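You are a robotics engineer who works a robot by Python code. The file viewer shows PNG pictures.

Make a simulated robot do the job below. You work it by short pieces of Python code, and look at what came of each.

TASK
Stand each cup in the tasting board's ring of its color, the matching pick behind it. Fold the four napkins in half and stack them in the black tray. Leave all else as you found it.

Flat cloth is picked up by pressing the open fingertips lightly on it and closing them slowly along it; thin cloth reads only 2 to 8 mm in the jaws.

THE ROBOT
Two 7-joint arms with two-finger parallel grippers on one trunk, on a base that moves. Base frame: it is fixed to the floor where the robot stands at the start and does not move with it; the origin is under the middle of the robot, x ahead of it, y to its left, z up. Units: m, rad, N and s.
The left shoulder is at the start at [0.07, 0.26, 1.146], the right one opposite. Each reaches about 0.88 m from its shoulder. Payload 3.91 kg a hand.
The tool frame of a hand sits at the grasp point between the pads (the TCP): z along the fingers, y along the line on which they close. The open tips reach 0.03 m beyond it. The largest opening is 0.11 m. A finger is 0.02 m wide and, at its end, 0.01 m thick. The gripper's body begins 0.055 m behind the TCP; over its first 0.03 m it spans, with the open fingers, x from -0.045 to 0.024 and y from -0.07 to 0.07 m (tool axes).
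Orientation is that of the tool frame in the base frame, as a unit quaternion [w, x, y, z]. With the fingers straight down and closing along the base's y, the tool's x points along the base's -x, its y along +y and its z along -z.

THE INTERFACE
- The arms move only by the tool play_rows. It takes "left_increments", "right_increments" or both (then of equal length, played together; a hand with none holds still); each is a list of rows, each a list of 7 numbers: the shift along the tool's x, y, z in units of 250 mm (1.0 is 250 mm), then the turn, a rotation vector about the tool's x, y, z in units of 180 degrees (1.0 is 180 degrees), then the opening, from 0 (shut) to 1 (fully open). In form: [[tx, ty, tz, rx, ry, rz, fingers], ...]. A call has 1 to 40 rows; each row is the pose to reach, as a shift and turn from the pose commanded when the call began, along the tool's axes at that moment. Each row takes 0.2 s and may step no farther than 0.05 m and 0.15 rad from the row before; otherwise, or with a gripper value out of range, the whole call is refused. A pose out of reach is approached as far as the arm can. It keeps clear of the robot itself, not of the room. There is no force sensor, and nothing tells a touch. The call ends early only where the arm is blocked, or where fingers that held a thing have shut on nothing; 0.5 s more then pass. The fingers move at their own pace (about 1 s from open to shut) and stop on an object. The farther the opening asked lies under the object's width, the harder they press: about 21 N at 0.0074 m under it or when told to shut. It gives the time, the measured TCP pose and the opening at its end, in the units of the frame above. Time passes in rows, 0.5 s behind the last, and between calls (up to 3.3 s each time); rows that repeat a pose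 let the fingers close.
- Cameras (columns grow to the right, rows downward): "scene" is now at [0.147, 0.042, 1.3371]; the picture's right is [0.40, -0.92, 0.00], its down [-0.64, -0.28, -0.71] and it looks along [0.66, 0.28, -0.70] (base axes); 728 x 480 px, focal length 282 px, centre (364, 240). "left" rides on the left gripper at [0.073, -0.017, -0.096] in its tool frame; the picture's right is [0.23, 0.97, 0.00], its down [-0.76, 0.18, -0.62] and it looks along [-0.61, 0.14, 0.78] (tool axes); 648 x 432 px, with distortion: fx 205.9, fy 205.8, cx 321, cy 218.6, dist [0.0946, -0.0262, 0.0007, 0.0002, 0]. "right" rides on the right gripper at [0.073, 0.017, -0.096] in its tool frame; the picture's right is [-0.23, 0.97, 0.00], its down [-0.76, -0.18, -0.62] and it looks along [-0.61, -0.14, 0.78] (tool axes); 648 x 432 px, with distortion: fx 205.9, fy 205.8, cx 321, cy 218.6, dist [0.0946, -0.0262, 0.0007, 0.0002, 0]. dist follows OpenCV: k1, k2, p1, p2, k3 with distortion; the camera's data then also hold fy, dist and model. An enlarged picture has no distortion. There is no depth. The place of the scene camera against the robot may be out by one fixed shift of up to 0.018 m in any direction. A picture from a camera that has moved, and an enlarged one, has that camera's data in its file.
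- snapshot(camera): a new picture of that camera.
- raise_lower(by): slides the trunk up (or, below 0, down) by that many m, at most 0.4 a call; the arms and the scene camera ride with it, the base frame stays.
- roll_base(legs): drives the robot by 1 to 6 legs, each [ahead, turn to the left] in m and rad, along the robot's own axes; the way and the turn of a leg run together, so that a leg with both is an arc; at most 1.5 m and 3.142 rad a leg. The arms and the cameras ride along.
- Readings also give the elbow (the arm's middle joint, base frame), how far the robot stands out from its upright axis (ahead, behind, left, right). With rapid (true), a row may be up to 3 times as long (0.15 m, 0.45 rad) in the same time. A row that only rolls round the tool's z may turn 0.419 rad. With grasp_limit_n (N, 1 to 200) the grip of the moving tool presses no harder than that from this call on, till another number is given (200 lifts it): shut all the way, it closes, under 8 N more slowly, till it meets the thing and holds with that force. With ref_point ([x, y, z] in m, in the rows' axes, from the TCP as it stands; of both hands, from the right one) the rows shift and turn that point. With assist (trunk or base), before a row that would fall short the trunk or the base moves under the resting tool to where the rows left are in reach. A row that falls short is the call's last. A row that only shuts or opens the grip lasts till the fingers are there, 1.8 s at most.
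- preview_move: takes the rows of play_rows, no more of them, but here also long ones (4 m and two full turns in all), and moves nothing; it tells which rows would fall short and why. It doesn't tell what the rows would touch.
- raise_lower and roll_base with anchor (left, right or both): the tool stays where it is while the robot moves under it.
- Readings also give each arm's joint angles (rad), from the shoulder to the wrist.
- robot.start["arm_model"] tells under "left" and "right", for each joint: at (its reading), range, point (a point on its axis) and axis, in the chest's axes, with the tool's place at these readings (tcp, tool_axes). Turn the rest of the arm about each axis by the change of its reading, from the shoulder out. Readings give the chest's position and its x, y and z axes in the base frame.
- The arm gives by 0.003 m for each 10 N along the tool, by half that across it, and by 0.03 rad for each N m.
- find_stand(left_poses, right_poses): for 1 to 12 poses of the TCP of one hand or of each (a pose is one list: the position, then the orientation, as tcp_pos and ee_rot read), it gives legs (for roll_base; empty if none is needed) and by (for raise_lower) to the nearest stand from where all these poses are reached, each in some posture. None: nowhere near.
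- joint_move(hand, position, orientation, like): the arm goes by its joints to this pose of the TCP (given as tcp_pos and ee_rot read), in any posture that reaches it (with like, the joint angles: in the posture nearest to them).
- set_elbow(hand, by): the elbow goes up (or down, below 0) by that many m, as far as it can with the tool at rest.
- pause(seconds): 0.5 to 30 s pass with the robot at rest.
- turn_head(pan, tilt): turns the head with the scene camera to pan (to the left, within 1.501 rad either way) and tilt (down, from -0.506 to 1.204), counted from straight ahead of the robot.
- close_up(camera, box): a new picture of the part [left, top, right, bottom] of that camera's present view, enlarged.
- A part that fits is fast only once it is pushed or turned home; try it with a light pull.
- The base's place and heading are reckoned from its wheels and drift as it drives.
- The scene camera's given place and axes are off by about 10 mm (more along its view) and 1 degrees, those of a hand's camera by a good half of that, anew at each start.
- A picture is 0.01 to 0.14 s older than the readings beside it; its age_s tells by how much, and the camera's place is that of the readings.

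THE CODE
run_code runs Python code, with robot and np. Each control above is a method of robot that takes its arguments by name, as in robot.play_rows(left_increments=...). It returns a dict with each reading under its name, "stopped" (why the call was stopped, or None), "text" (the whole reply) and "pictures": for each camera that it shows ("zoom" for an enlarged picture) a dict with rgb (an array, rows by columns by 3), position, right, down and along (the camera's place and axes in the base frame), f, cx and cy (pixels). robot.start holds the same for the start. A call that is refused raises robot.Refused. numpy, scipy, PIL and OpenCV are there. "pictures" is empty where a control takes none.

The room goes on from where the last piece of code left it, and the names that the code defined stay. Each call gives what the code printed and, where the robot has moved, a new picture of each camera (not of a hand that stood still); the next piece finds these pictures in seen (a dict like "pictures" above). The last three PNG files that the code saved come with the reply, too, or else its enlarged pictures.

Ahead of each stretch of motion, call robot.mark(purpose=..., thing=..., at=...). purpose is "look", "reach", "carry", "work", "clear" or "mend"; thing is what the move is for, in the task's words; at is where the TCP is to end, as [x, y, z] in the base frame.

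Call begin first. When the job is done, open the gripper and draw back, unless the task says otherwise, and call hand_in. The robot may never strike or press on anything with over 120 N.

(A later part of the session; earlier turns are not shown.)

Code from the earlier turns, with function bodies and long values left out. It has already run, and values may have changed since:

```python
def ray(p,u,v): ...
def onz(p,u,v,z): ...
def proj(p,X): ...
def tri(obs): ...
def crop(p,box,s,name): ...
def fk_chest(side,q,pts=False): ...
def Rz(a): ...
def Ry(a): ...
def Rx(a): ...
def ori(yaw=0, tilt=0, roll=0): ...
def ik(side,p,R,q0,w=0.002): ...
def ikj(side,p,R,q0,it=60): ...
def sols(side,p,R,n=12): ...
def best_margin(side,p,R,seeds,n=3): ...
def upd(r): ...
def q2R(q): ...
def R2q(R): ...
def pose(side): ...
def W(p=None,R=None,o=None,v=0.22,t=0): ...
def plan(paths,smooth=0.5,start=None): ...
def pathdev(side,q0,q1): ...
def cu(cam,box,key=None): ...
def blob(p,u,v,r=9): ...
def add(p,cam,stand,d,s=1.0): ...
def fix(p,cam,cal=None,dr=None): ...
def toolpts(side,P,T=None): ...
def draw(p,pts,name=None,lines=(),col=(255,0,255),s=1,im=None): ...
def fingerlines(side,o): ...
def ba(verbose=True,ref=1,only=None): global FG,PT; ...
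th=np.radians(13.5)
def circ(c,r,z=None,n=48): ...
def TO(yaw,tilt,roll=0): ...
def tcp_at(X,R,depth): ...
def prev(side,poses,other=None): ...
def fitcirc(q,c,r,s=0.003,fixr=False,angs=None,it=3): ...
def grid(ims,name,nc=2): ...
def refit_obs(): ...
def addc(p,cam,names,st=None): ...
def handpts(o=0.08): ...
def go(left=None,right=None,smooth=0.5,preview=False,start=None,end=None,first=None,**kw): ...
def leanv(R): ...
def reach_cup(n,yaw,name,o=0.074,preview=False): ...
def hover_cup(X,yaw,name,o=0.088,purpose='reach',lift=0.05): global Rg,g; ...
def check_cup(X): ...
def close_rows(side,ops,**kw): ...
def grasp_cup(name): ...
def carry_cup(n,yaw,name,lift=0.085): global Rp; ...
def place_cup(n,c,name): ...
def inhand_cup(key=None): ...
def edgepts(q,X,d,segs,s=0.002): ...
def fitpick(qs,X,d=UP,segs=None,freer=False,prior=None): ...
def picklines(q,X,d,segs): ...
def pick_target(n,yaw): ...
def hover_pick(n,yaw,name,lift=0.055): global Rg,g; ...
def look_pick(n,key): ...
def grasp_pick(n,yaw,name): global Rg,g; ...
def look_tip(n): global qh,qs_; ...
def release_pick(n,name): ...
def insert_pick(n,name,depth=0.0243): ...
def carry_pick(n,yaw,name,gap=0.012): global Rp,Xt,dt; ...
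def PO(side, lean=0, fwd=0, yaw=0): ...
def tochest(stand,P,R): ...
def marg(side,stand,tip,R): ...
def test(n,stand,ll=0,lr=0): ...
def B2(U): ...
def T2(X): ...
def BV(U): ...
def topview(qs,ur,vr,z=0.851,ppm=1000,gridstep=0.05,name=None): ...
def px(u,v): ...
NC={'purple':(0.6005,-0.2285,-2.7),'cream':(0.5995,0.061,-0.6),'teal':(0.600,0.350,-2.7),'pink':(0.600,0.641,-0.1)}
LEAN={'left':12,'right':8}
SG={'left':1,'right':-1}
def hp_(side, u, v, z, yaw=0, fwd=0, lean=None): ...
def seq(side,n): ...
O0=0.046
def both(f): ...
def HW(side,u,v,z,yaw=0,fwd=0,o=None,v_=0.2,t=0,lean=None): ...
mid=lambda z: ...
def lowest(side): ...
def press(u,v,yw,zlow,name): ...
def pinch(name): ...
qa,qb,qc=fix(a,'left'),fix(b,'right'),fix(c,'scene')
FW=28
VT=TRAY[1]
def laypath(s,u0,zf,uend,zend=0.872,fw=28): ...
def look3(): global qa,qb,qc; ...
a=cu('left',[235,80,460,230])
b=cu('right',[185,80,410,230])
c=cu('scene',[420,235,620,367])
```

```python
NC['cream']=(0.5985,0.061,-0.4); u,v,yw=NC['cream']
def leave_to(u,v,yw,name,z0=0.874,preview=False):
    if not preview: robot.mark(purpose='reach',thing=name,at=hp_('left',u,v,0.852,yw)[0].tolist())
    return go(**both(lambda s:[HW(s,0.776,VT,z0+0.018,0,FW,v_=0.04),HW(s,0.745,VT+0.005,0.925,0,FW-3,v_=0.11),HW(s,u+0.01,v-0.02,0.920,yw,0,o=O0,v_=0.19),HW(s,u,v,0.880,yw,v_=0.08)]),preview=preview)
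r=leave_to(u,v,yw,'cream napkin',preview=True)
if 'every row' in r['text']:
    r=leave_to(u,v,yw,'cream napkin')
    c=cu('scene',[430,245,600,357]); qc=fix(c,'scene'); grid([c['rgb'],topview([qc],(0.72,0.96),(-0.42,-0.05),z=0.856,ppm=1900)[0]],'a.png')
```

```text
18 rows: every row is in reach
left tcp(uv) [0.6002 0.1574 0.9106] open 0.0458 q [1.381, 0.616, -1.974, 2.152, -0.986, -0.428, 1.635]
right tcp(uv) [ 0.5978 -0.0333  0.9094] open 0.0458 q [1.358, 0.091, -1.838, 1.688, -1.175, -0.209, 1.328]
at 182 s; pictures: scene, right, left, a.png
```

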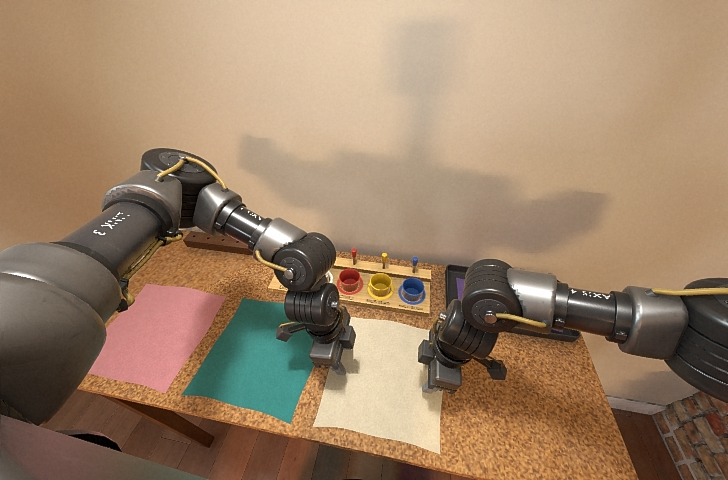

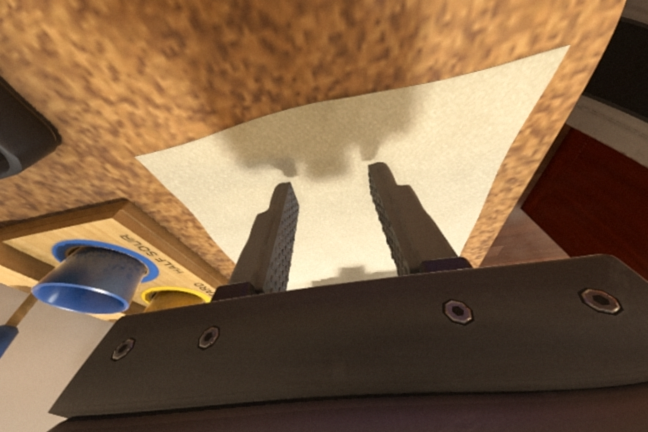

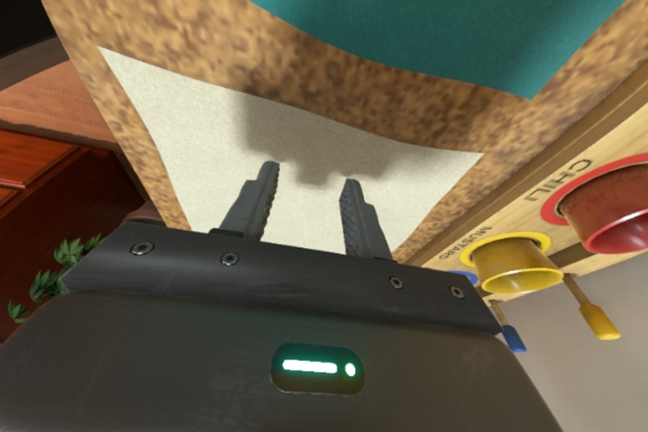

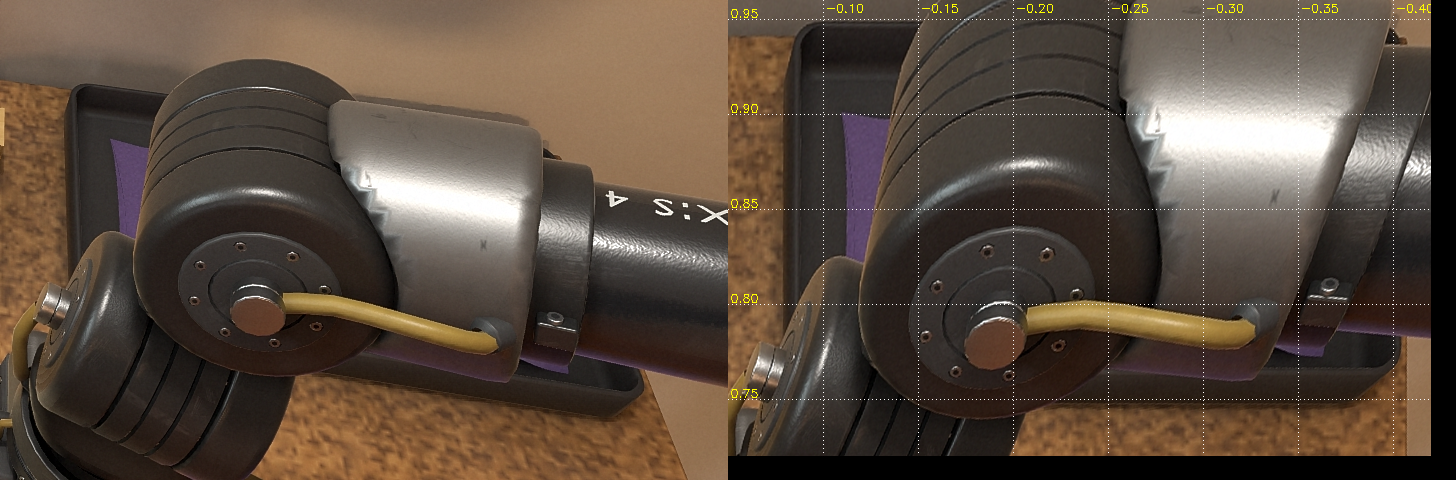

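```python
def corner_mid(pix):
    ql,qr=fix(seen['left'],'left'),fix(seen['right'],'right')
    a=[T2(onz(q,u_,v_,0.8505))[:2] for q,(u_,v_) in zip((ql,ql,qr,qr),pix)]
    L_,R_=(a[0]+a[1])/2,(a[2]+a[3])/2; c=(L_+R_)/2; yw=-np.degrees(np.arctan2(L_[0]-R_[0],L_[1]-R_[1]))
    print(a,'centre',c,'yaw',round(yw,2)); return c[0],c[1],yw
u,v,yw=corner_mid([(97,46),(484,154),(570,45),(135,157)])
u+=0.0015; NC['cream']=(u,v,yw)
r=press(u,v,yw,0.8488,'cream napkin')
```

```text
[array([0.4727, 0.1881]), array([0.7247, 0.1846]), array([ 0.4696, -0.0617]), array([ 0.7217, -0.0646])] centre [0.5972 0.0616] yaw -0.7
left tcp(uv) [0.5993 0.158  0.8824] open 0.0458 q [1.33, 0.607, -2.005, 2.086, -0.918, -0.456, 1.55]
right tcp(uv) [ 0.5976 -0.0321  0.8821] open 0.0458 q [1.306, 0.091, -1.862, 1.637, -1.126, -0.248, 1.276]
left err [-0.5  0.1  2.2] [-0.002  0.    -0.004] tips z [0.851, 0.851]
right err [0.1 0.5 2.2] [ 0.009 -0.003 -0.002] tips z [0.8511, 0.8508]
at 183 s; pictures: scene, right, left
```

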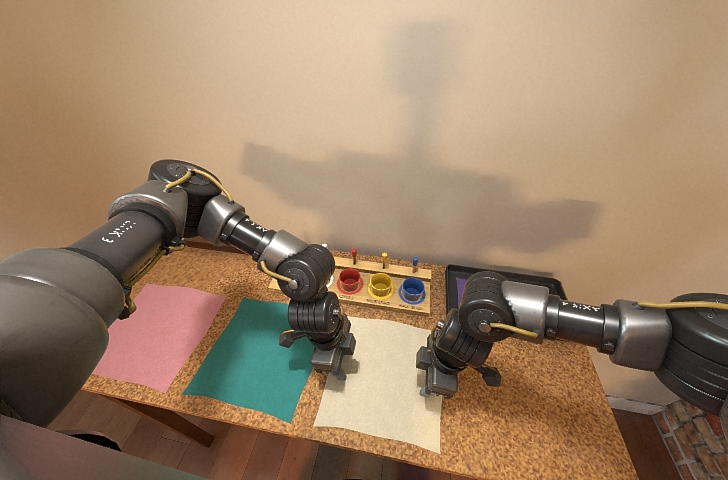

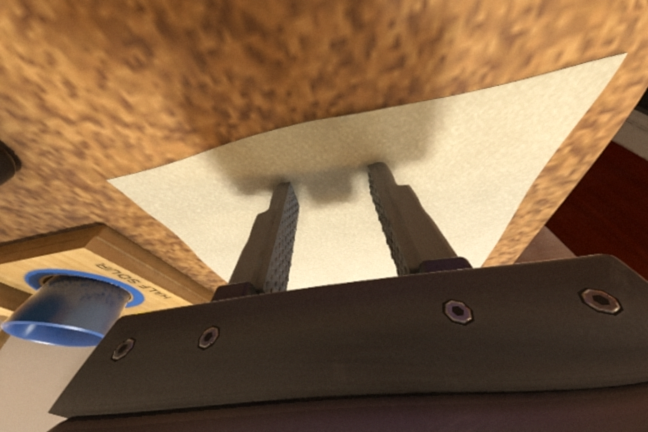

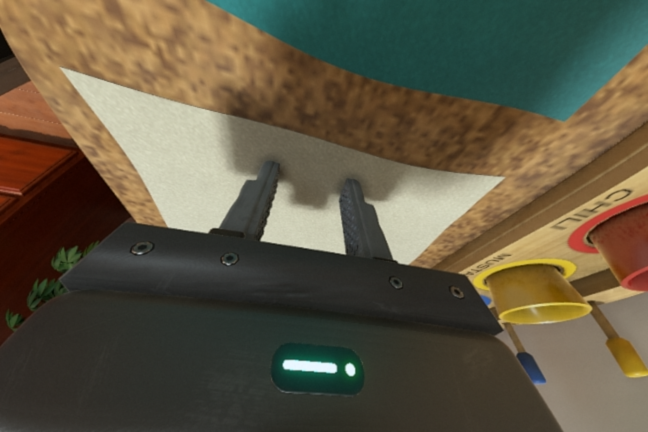

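```python
r=pinch('cream napkin')
```

```text
left open 0.0018
right open 0.0018
left [0.5981 0.1575 0.8824] [0.851, 0.851]
right [ 0.5973 -0.0318  0.882 ] [0.8509, 0.8509]
at 187 s; pictures: scene, right, left, a.png
```

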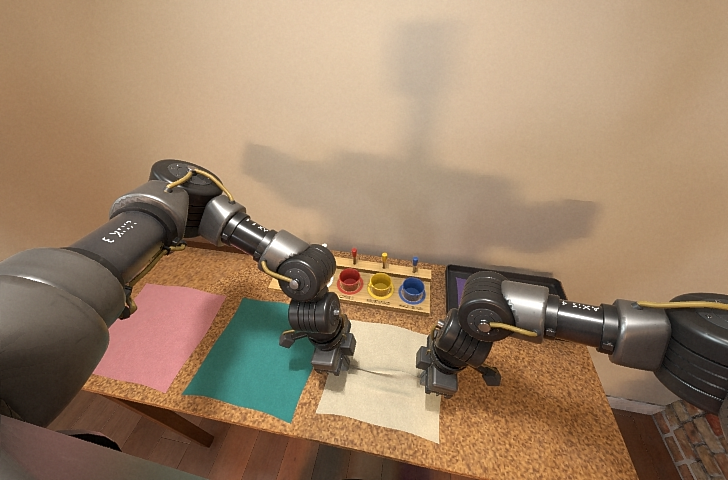

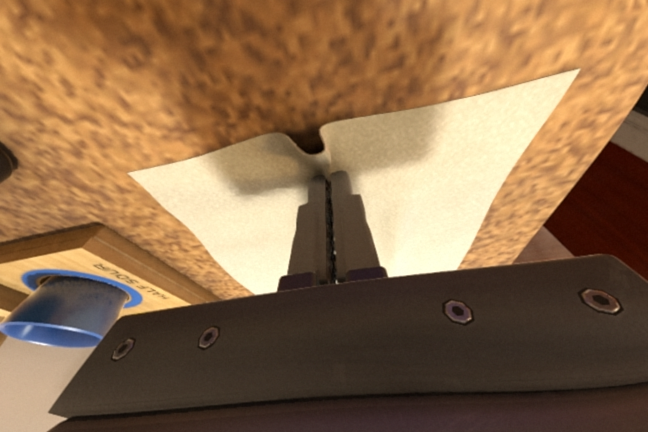

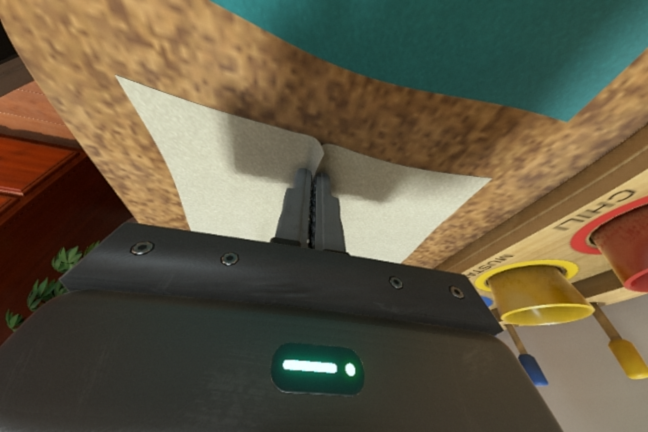

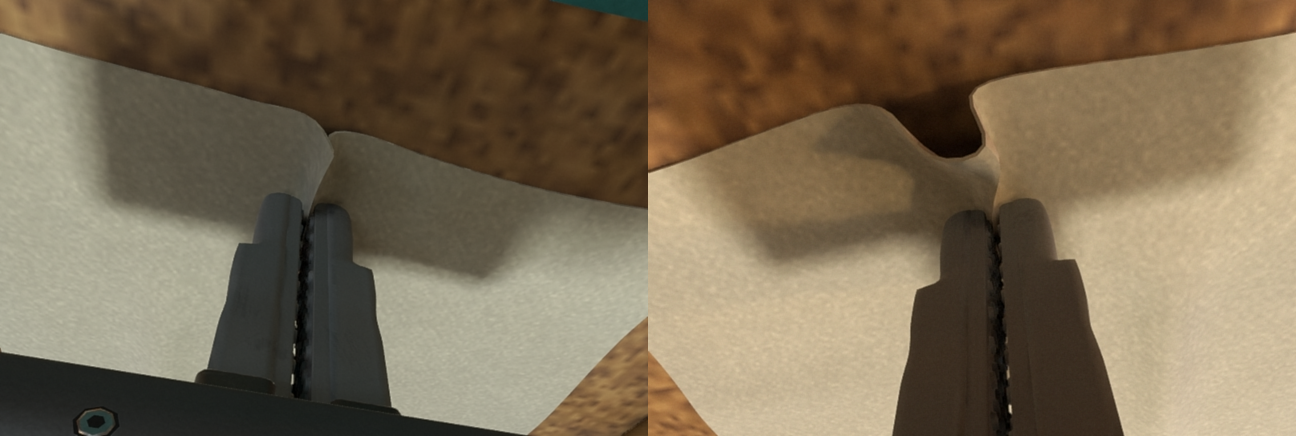

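```python
corner_mid([(115,75),(492,179),(580,69),(128,173)])
p=cu('scene',[280,305,500,450]); grid([p['rgb'],topview([fix(p,'scene')],(0.45,0.76),(-0.1,0.23),ppm=1550)[0]],'a.png')
```

```text
[array([0.4953, 0.1903]), array([0.7162, 0.182 ]), array([ 0.4851, -0.0594]), array([ 0.7057, -0.0654])] centre [0.6006 0.0619] yaw -2.4
at 187 s; pictures: a.png
```

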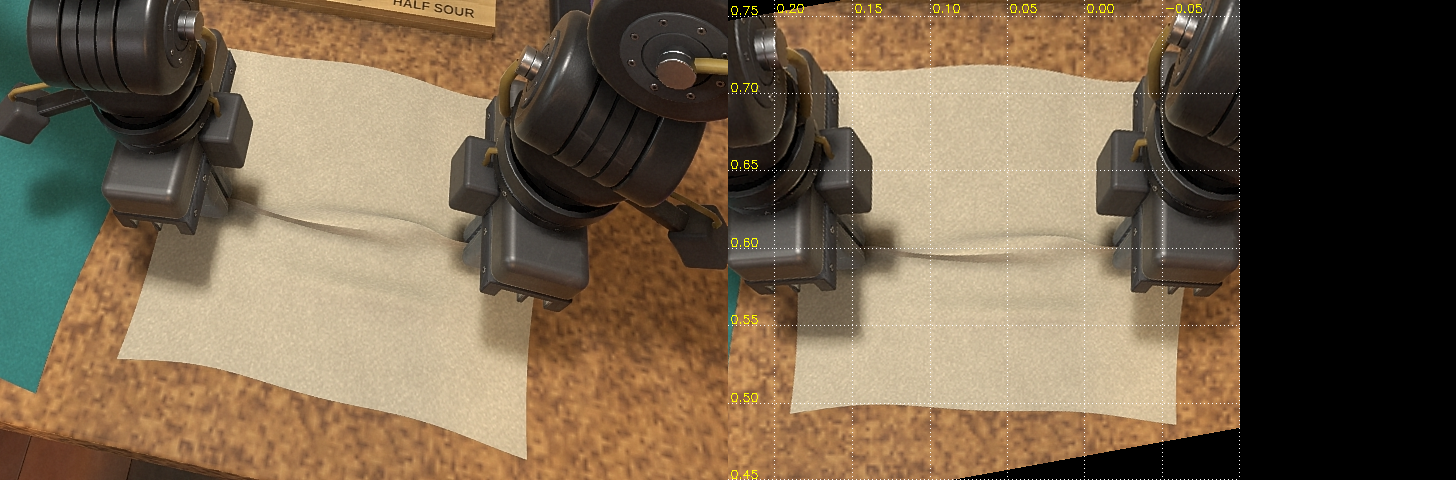

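```python
u,v,yw=NC['cream']
robot.mark(purpose='work',thing='cream napkin (fold in half)',at=hp_('left',u,v,1.0,yw)[0].tolist())
f=lambda s:[HW(s,u,v,0.875,yw,v_=0.05),HW(s,u,v,0.972,yw,3,v_=0.09),HW(s,u+0.02,v-0.03,1.015,yw,8,v_=0.11)]
r=go(**both(lambda s:f(s)+[HW(s,0.69,-0.17,1.025,0,18,v_=0.15),HW(s,0.76,VT,1.025,0,24)]),preview=True)
if 'every row' in r['text']:
    r=go(**both(f))
    a=cu('left',[130,0,510,253]);b=cu('right',[130,0,510,253]); grid([a['rgb'],b['rgb']],'a.png')
```

```text
22 rows: every row is in reach
left tcp(uv) [0.6174 0.1289 1.0421] open 0.0018 q [1.724, 0.508, -1.909, 2.372, -1.164, -0.309, 2.018]
right tcp(uv) [ 0.6141 -0.0618  1.0426] open 0.0018 q [1.644, 0.187, -1.758, 1.972, -1.244, -0.133, 1.532]
at 190 s; pictures: scene, right, left, a.png
```

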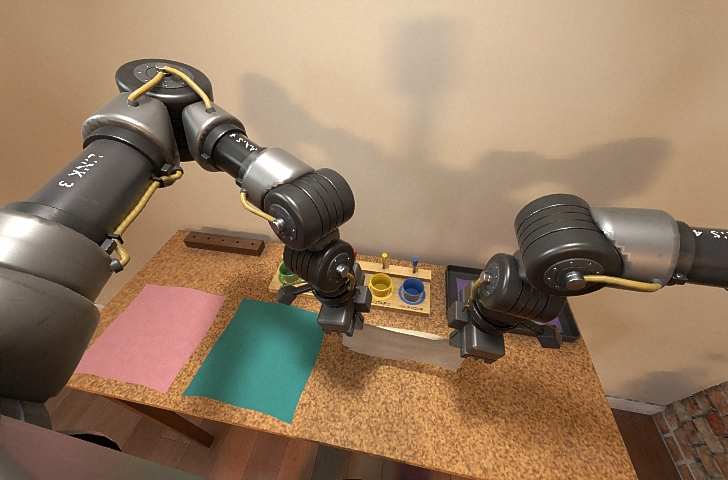

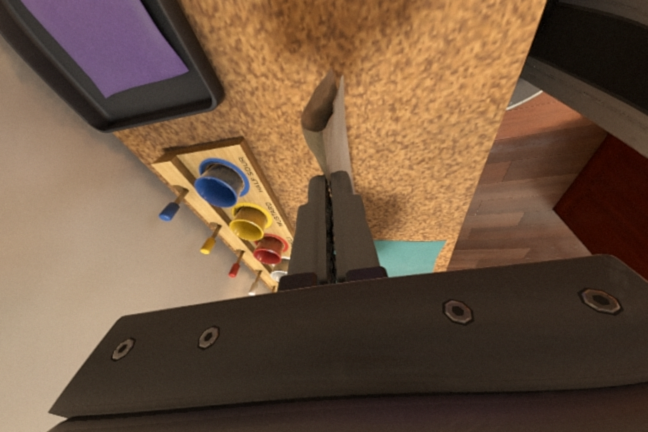

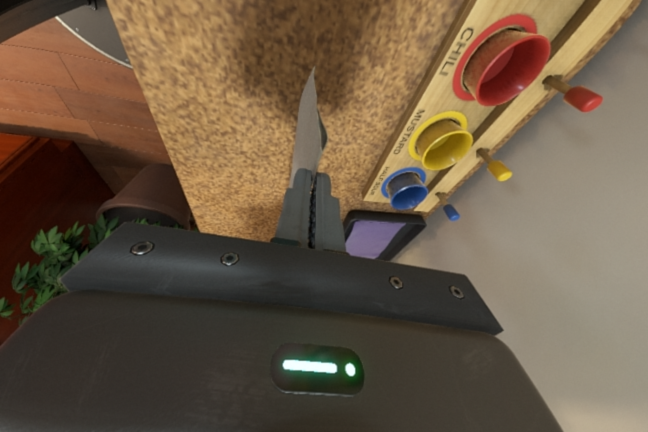

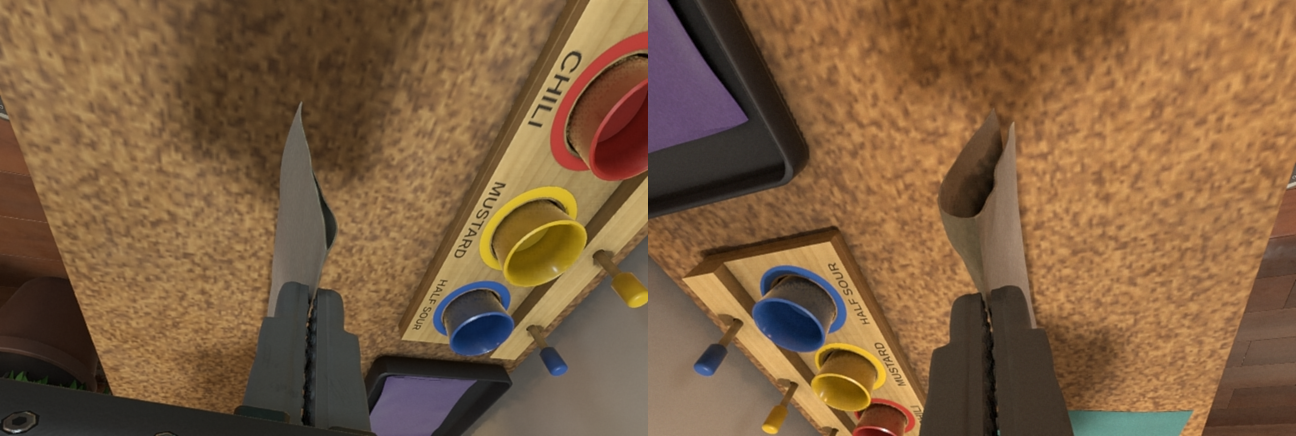

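```python
p=cu('right',[0,0,240,160]); t1=topview([fix(p,'right')],(0.72,0.96),(-0.42,-0.05),z=0.856,ppm=1700)[0]
robot.mark(purpose='carry',thing='cream napkin',at=hp_('left',0.795,VT,0.875,0,FW)[0].tolist())
r=go(**both(lambda s:[HW(s,0.69,-0.17,1.025,0,18,v_=0.15),HW(s,0.76,VT,1.025,0,24,v_=0.14),HW(s,0.86,VT,1.022,0,FW,v_=0.12),HW(s,0.897,VT,1.006,0,FW,v_=0.06)]),smooth=0.7)
a=cu('left',[130,0,510,253]);b=cu('right',[130,0,510,253]);c=cu('scene',[420,215,620,347]); qa,qb,qc=fix(a,'left'),fix(b,'right'),fix(c,'scene')
grid([a['rgb'],b['rgb'],c['rgb'],topview([qc],(0.72,0.96),(-0.42,-0.05),z=0.856,ppm=1900)[0]],'a.png')
```

```text
left tcp(uv) [ 0.8818 -0.1402  1.0332] open 0.0018 q [1.599, -0.241, -2.051, 0.723, -0.906, -0.033, 1.264]
right tcp(uv) [ 0.883  -0.3294  1.034 ] open 0.0018 q [1.553, 0.34, -1.84, 0.833, -0.838, 0.157, 0.318]
at 196 s; pictures: scene, right, left, a.png
```

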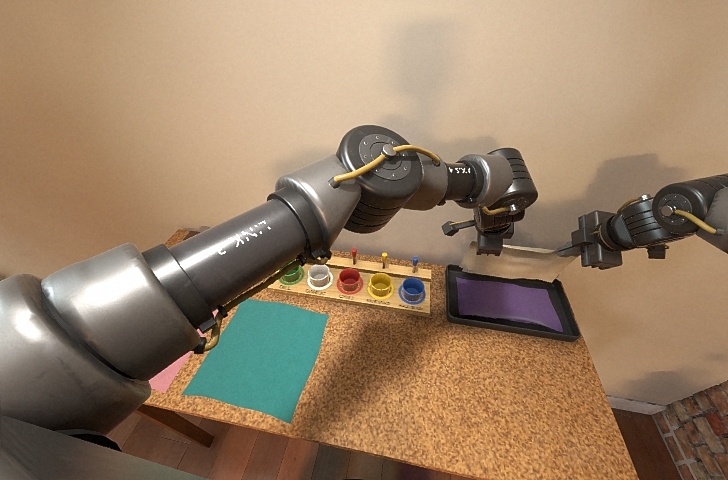

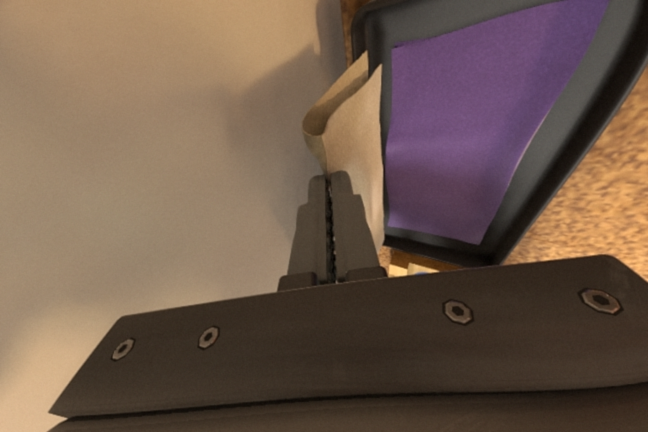

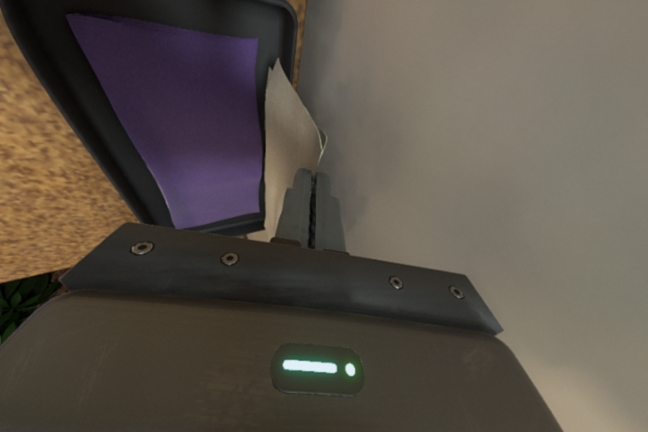

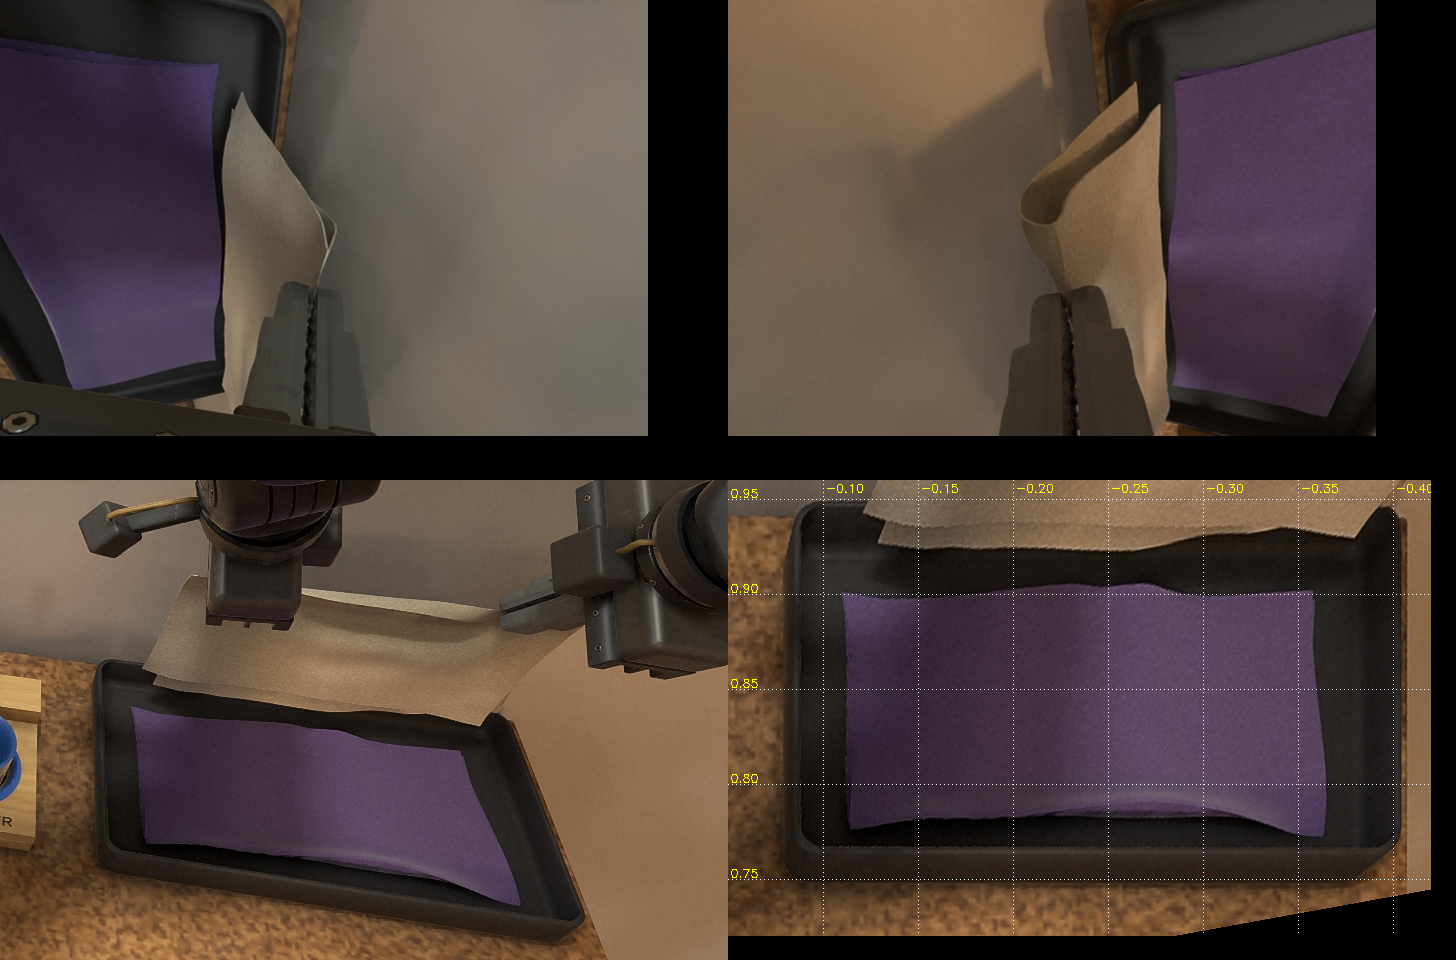

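```python
robot.mark(purpose='carry',thing='cream napkin',at=hp_('left',0.791,VT,0.877,0,FW)[0].tolist())
r=go(**both(lambda s:laypath(s,0.903,0.858,0.791,0.877)))
def look3():
    global qa,qb,qc
    a=cu('left',[235,80,460,230]);b=cu('right',[185,80,410,230]);c=cu('scene',[420,235,620,367]); grid([a['rgb'],b['rgb'],c['rgb']],'a.png')
    qa,qb,qc=fix(a,'left'),fix(b,'right'),fix(c,'scene')
    for s in SG: P,R=pose(s); print(s,'tips',T2(P+R[:,2]*0.03))
look3()
```

```text
left tcp(uv) [ 0.7772 -0.1395  0.9034] open 0.0018 q [1.388, -0.202, -2.049, 1.026, -0.853, -0.401, 1.44]
right tcp(uv) [ 0.7768 -0.3291  0.9031] open 0.0018 q [1.333, 0.585, -1.852, 1.286, -0.613, -0.159, 0.377]
left tips [ 0.7909 -0.1457  0.8775]
right tips [ 0.7909 -0.325   0.8769]
at 201 s; pictures: scene, right, left, a.png
```

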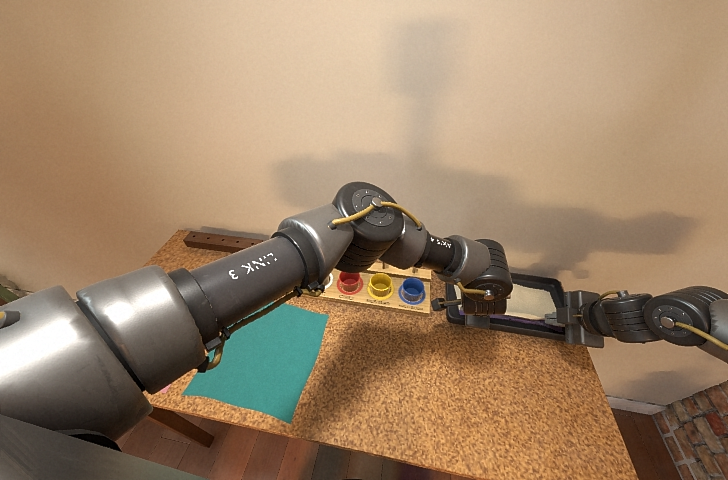

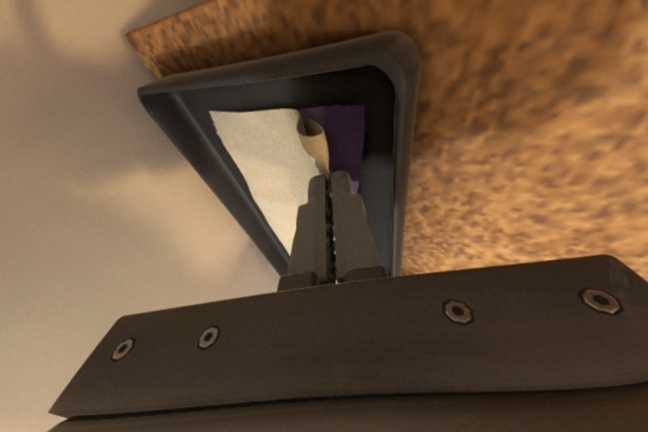

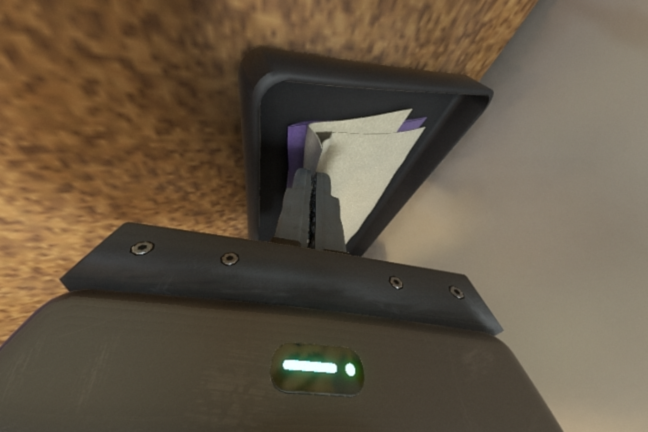

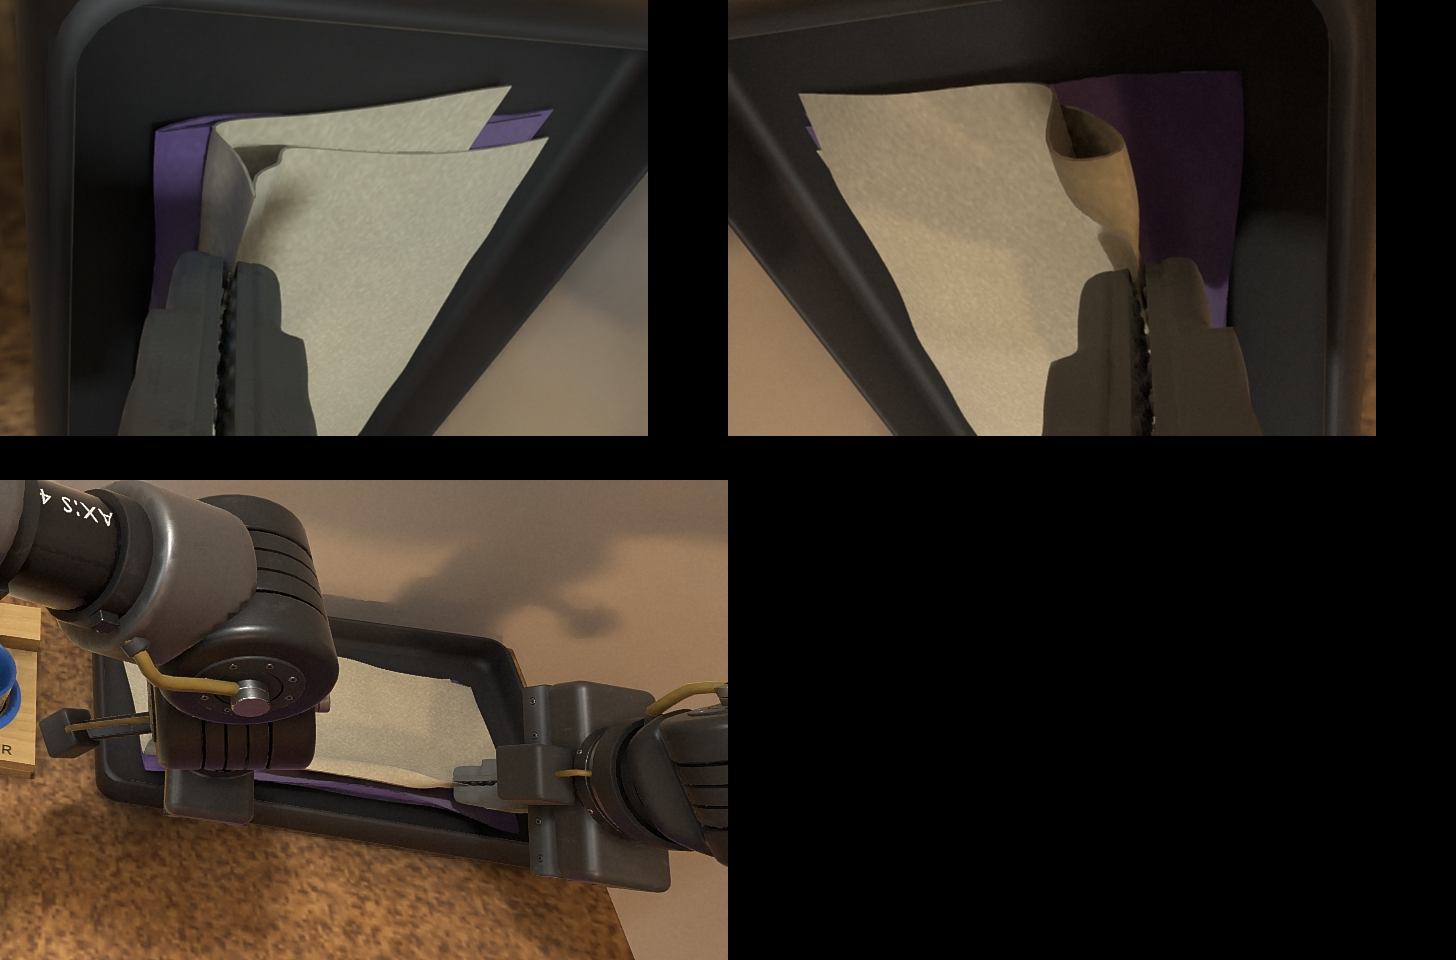

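```python
for nm,q,u_,v_,z in [('L bottom',qa,512,85,0.8575),('L top',qa,549,137,0.859),('purple L',qa,554,109,0.855),('R top',qb,71,93,0.859),('R bottom',qb,88,150,0.8575),('R top scene',qc,472,207,0.859),('purple R',qb,77,126,0.856)]:
    print(nm,T2(onz(q,u_,v_,z)))
print(T2(tri([(qb,71,93),(qc,472,207)])[0]))
```

```text
L bottom [ 0.8783 -0.1029  0.8575]
L top [ 0.9049 -0.1173  0.859 ]
purple L [ 0.9051 -0.1107  0.855 ]
R top [ 0.8883 -0.3674  0.859 ]
R bottom [ 0.8977 -0.3514  0.8575]
R top scene [ 0.8928 -0.3634  0.859 ]
purple R [ 0.8985 -0.3576  0.856 ]
[ 0.8959 -0.3658  0.8546]
at 201 s; pictures: none, as the robot has not moved
```

```python
robot.mark(purpose='work',thing='cream napkin (even out the fold)',at=hp_('left',0.780,VT,0.881,0,FW)[0].tolist())
r=go(left=[HW('left',0.780,VT,0.881,0,FW,v_=0.02)],right=[HW('right',0.786,VT,0.879,0,FW,v_=0.02)],smooth=0.3)
look3()
```

```text
left tcp(uv) [ 0.7661 -0.139   0.9068] open 0.0018 q [1.395, -0.194, -2.039, 1.087, -0.873, -0.443, 1.47]
right tcp(uv) [ 0.7722 -0.3293  0.9052] open 0.0018 q [1.337, 0.599, -1.85, 1.314, -0.616, -0.169, 0.382]
left tips [ 0.78   -0.1453  0.881 ]
right tips [ 0.7862 -0.3251  0.879 ]
at 202 s; pictures: scene, right, left, a.png
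```

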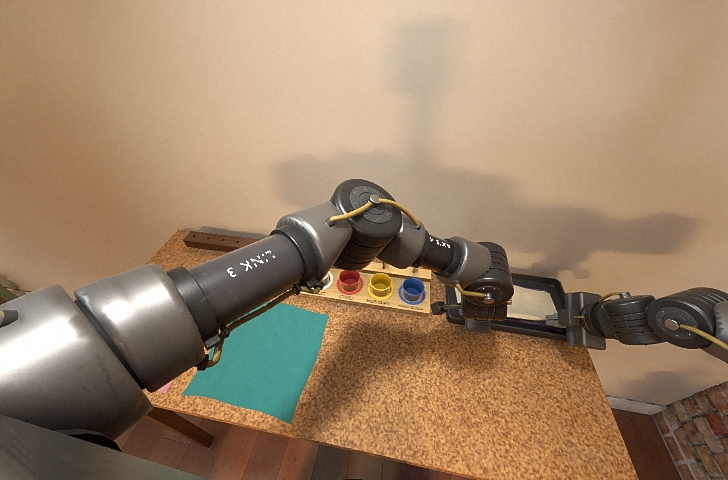

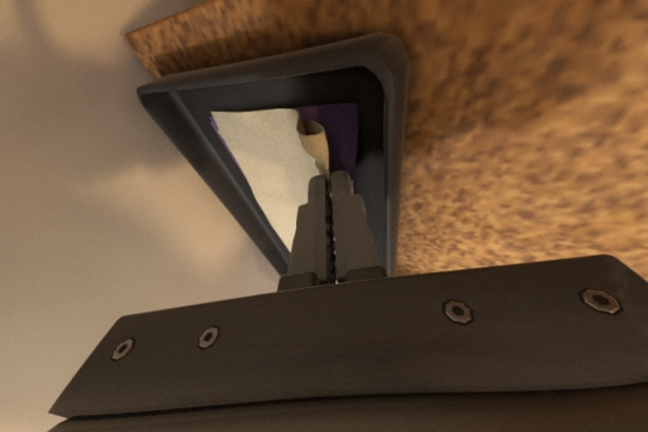

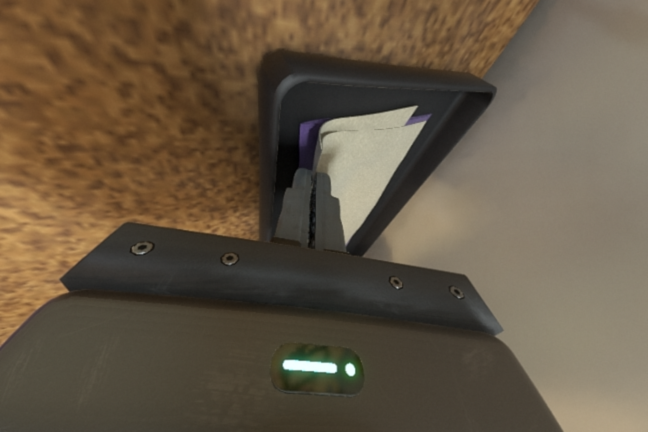

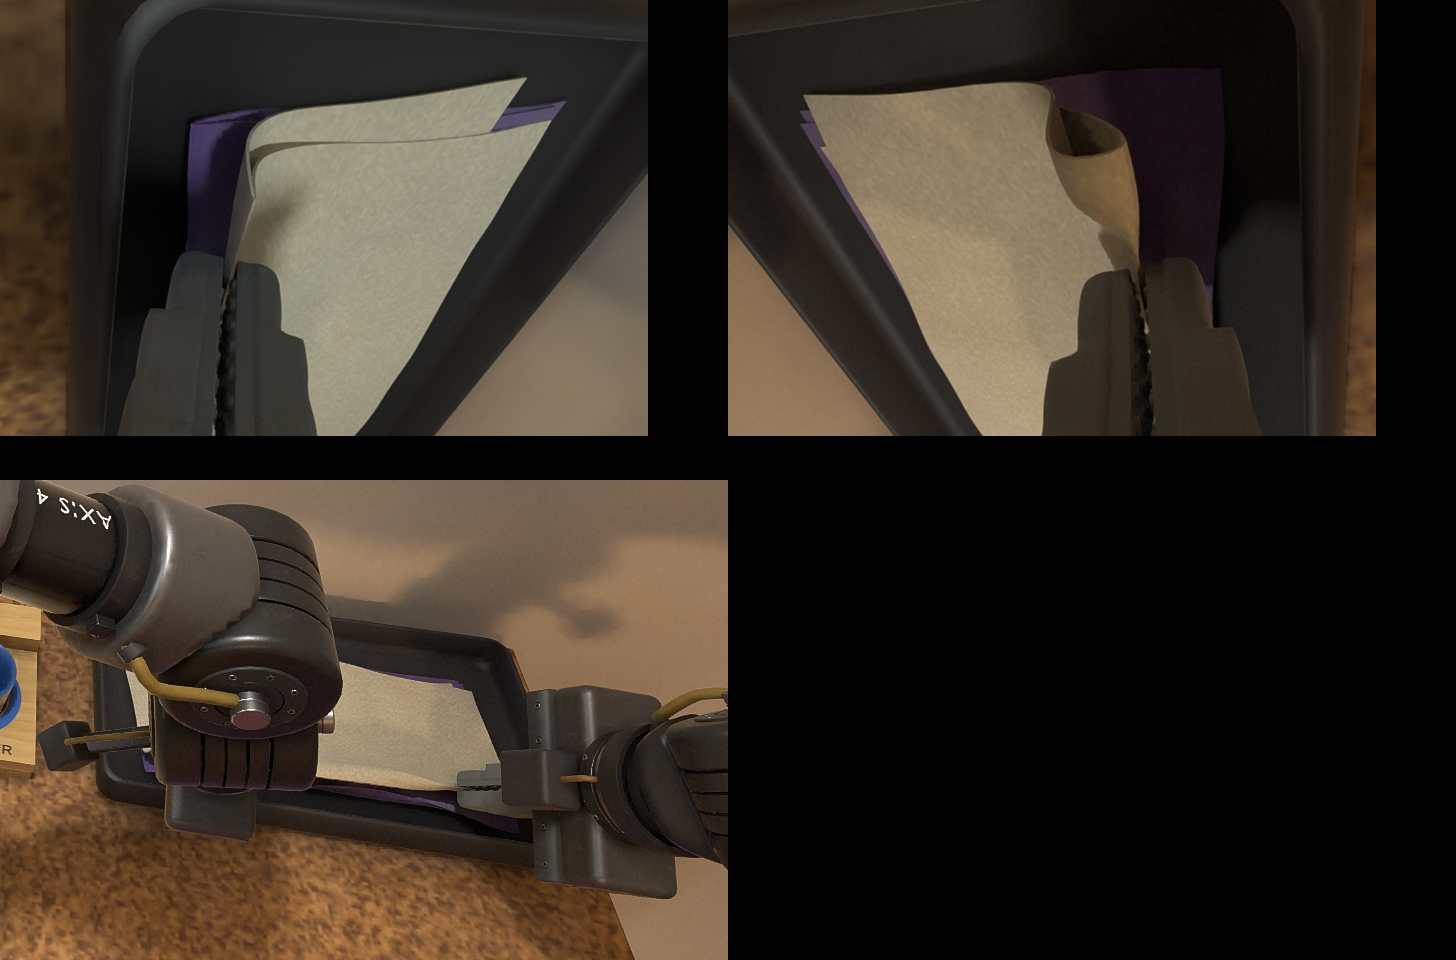

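```python
o={}
for nm,q,u_,v_,z in [('L bottom',qa,527,77,0.8575),('L top',qa,552,120,0.859),('purple L',qa,567,100,0.855),('R top',qb,76,95,0.859),('R bottom',qb,92,147,0.8575)]:
    o[nm]=T2(onz(q,u_,v_,z)); print(nm,o[nm])
print(np.linalg.norm(o['L bottom']-o['L top']),np.linalg.norm(o['R bottom']-o['R top']))
```

```text
L bottom [ 0.8777 -0.1031  0.8575]
L top [ 0.8977 -0.1151  0.859 ]
purple L [ 0.905 -0.111  0.855]
R top [ 0.8852 -0.3661  0.859 ]
R bottom [ 0.8937 -0.3512  0.8575]
0.023371447370962778 0.017187893903189543
at 202 s; pictures: none, as the robot has not moved
```

```python
qa_old=qa
def tipW(side,u,v,z,fwd,o=None,v_=0.08,lean=None):
    R=PO(side,LEAN[side] if lean is None else lean,fwd,0); return W(B2([u,v,z])-R[:,2]*0.03,R,o,v_)
L=[tipW('left',0.771,-0.1455,0.897,FW,v_=0.035),tipW('left',0.785,-0.147,0.905,20,v_=0.06),tipW('left',0.828,-0.150,0.885,2),tipW('left',0.830,-0.150,0.870,0,v_=0.04)]
r=go(left=L,preview=True)
if 'every row' in r['text']:
    robot.mark(purpose='mend',thing='cream napkin (straighten the upper layer)',at=L[-1]['p'].tolist())
    close_rows('left',[0.013])
    r=go(left=L)
    a=cu('left',[175,70,475,270]);b=cu('right',[185,80,410,230]); qa,qb=fix(a,'left'),fix(b,'right'); grid([a['rgb'],b['rgb']],'a.png')
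```

```text
12 rows: left hand would fall short: row 10, 11, 12 (row 10: joint 2 at its end (1 is at the shoulder); short by 0.008 m and 0.035 rad; the last pose is in reach with the trunk moved by -0.05 m; with assist the robot looks for a place from which the rows are in reach)
at 202 s; pictures: scene
```

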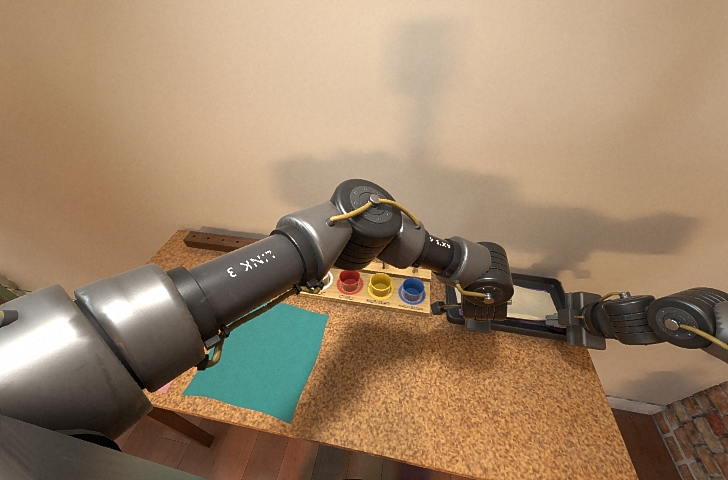

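```python
LN=22
L=[tipW('left',0.771,-0.1455,0.897,FW,v_=0.035),tipW('left',0.785,-0.147,0.905,20,v_=0.06,lean=15),tipW('left',0.822,-0.152,0.887,5,lean=LN),tipW('left',0.824,-0.152,0.872,3,v_=0.04,lean=LN)]
r=go(left=L+[tipW('left',0.824,-0.152,0.855,3,v_=0.04,lean=LN)],preview=True)
if 'every row' in r['text']:
    robot.mark(purpose='mend',thing='cream napkin (straighten the upper layer)',at=L[-1]['p'].tolist())
    close_rows('left',[0.013])
    r=go(left=L)
    a=cu('left',[175,70,475,270]);b=cu('right',[185,80,410,230]); qa,qb=fix(a,'left'),fix(b,'right'); grid([a['rgb'],b['rgb']],'a.png')
```

```text
14 rows: every row is in reach
left open 0.013
left tcp(uv) [ 0.8225 -0.1414  0.8998] open 0.013 q [1.321, -0.316, -2.26, 0.34, -0.672, 0.559, 1.299]
at 206 s; pictures: scene, left, a.png
```

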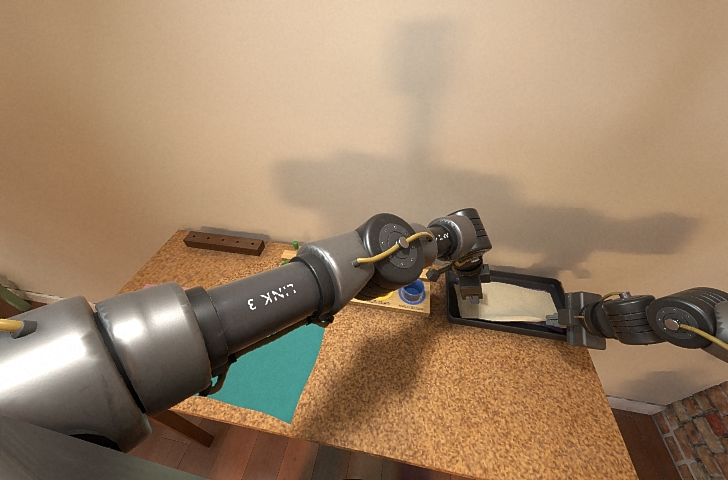

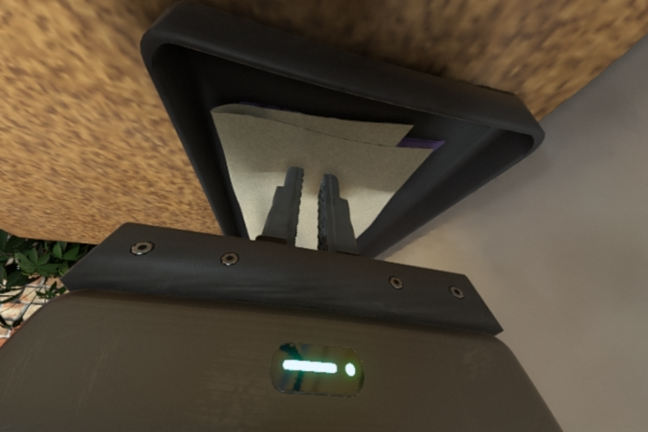

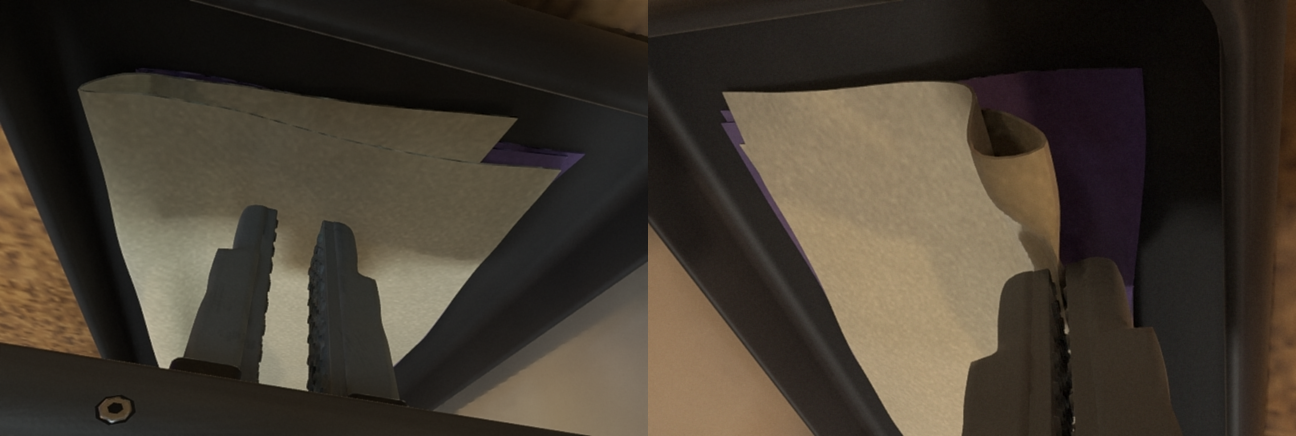

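```python
for nm,o in [('purple',[(qa,587,153),(qa_old,567,100)]),('bottom',[(qa,518,118),(qa_old,527,77)]),('top',[(qa,561,170),(qa_old,552,120)])]:
    X,e=tri(o); print(nm,T2(X),np.round(e,4))
print('top',T2(onz(qa,561,170,0.858)),'bottom',T2(onz(qa,518,118,0.857)),'fold',T2(onz(qa,78,90,0.860)),lowest('left'))
```

```text
purple [ 0.9027 -0.11    0.8563] [0.0002 0.0002]
bottom [ 0.8743 -0.1019  0.8601] [0.0001 0.0001]
top [ 0.8971 -0.1149  0.8594] [0. 0.]
top [ 0.8982 -0.1159  0.858 ] bottom [ 0.8762 -0.1039  0.857 ] fold [ 0.7624 -0.122   0.86  ] [0.868, 0.8686]
at 206 s; pictures: none, as the robot has not moved
```

```python
def rel(side,ds,v_=0.015,smooth=0.2):
    P,R=pose(side); return go(**{side:[W(P+BV(d),R,None,v_) for d in ds]},smooth=smooth)
P0=pose('left')[0]; dz=0.8572-min(lowest('left'))
robot.mark(purpose='mend',thing='cream napkin (straighten the upper layer)',at=(P0+BV([-0.008,0.003,dz])).tolist())
r=rel('left',[[0,0,dz+0.003],[0,0,dz],[0,0,dz],[-0.008,0.003,dz]])
print('err',(Rz(-th)@(pose('left')[0]-P0)-[-0.008,0.003,dz])*1000,lowest('left'))
a=cu('left',[175,70,475,270]);b=cu('right',[185,80,410,230]); qa,qb=fix(a,'left'),fix(b,'right')
im=draw(qa,[B2([0.9027,-0.11,0.8563]),B2([0.8743,-0.1019,0.8601]),B2([0.8971,-0.1149,0.8594])]); grid([im,b['rgb']],'a.png')
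```

```text
left tcp(uv) [ 0.8136 -0.1384  0.8895] open 0.0127 q [1.332, -0.265, -2.204, 0.468, -0.667, 0.459, 1.306]
err [-0.9535 -0.0277  0.5   ] [0.8577, 0.8583]
at 208 s; pictures: scene, left, a.png
```

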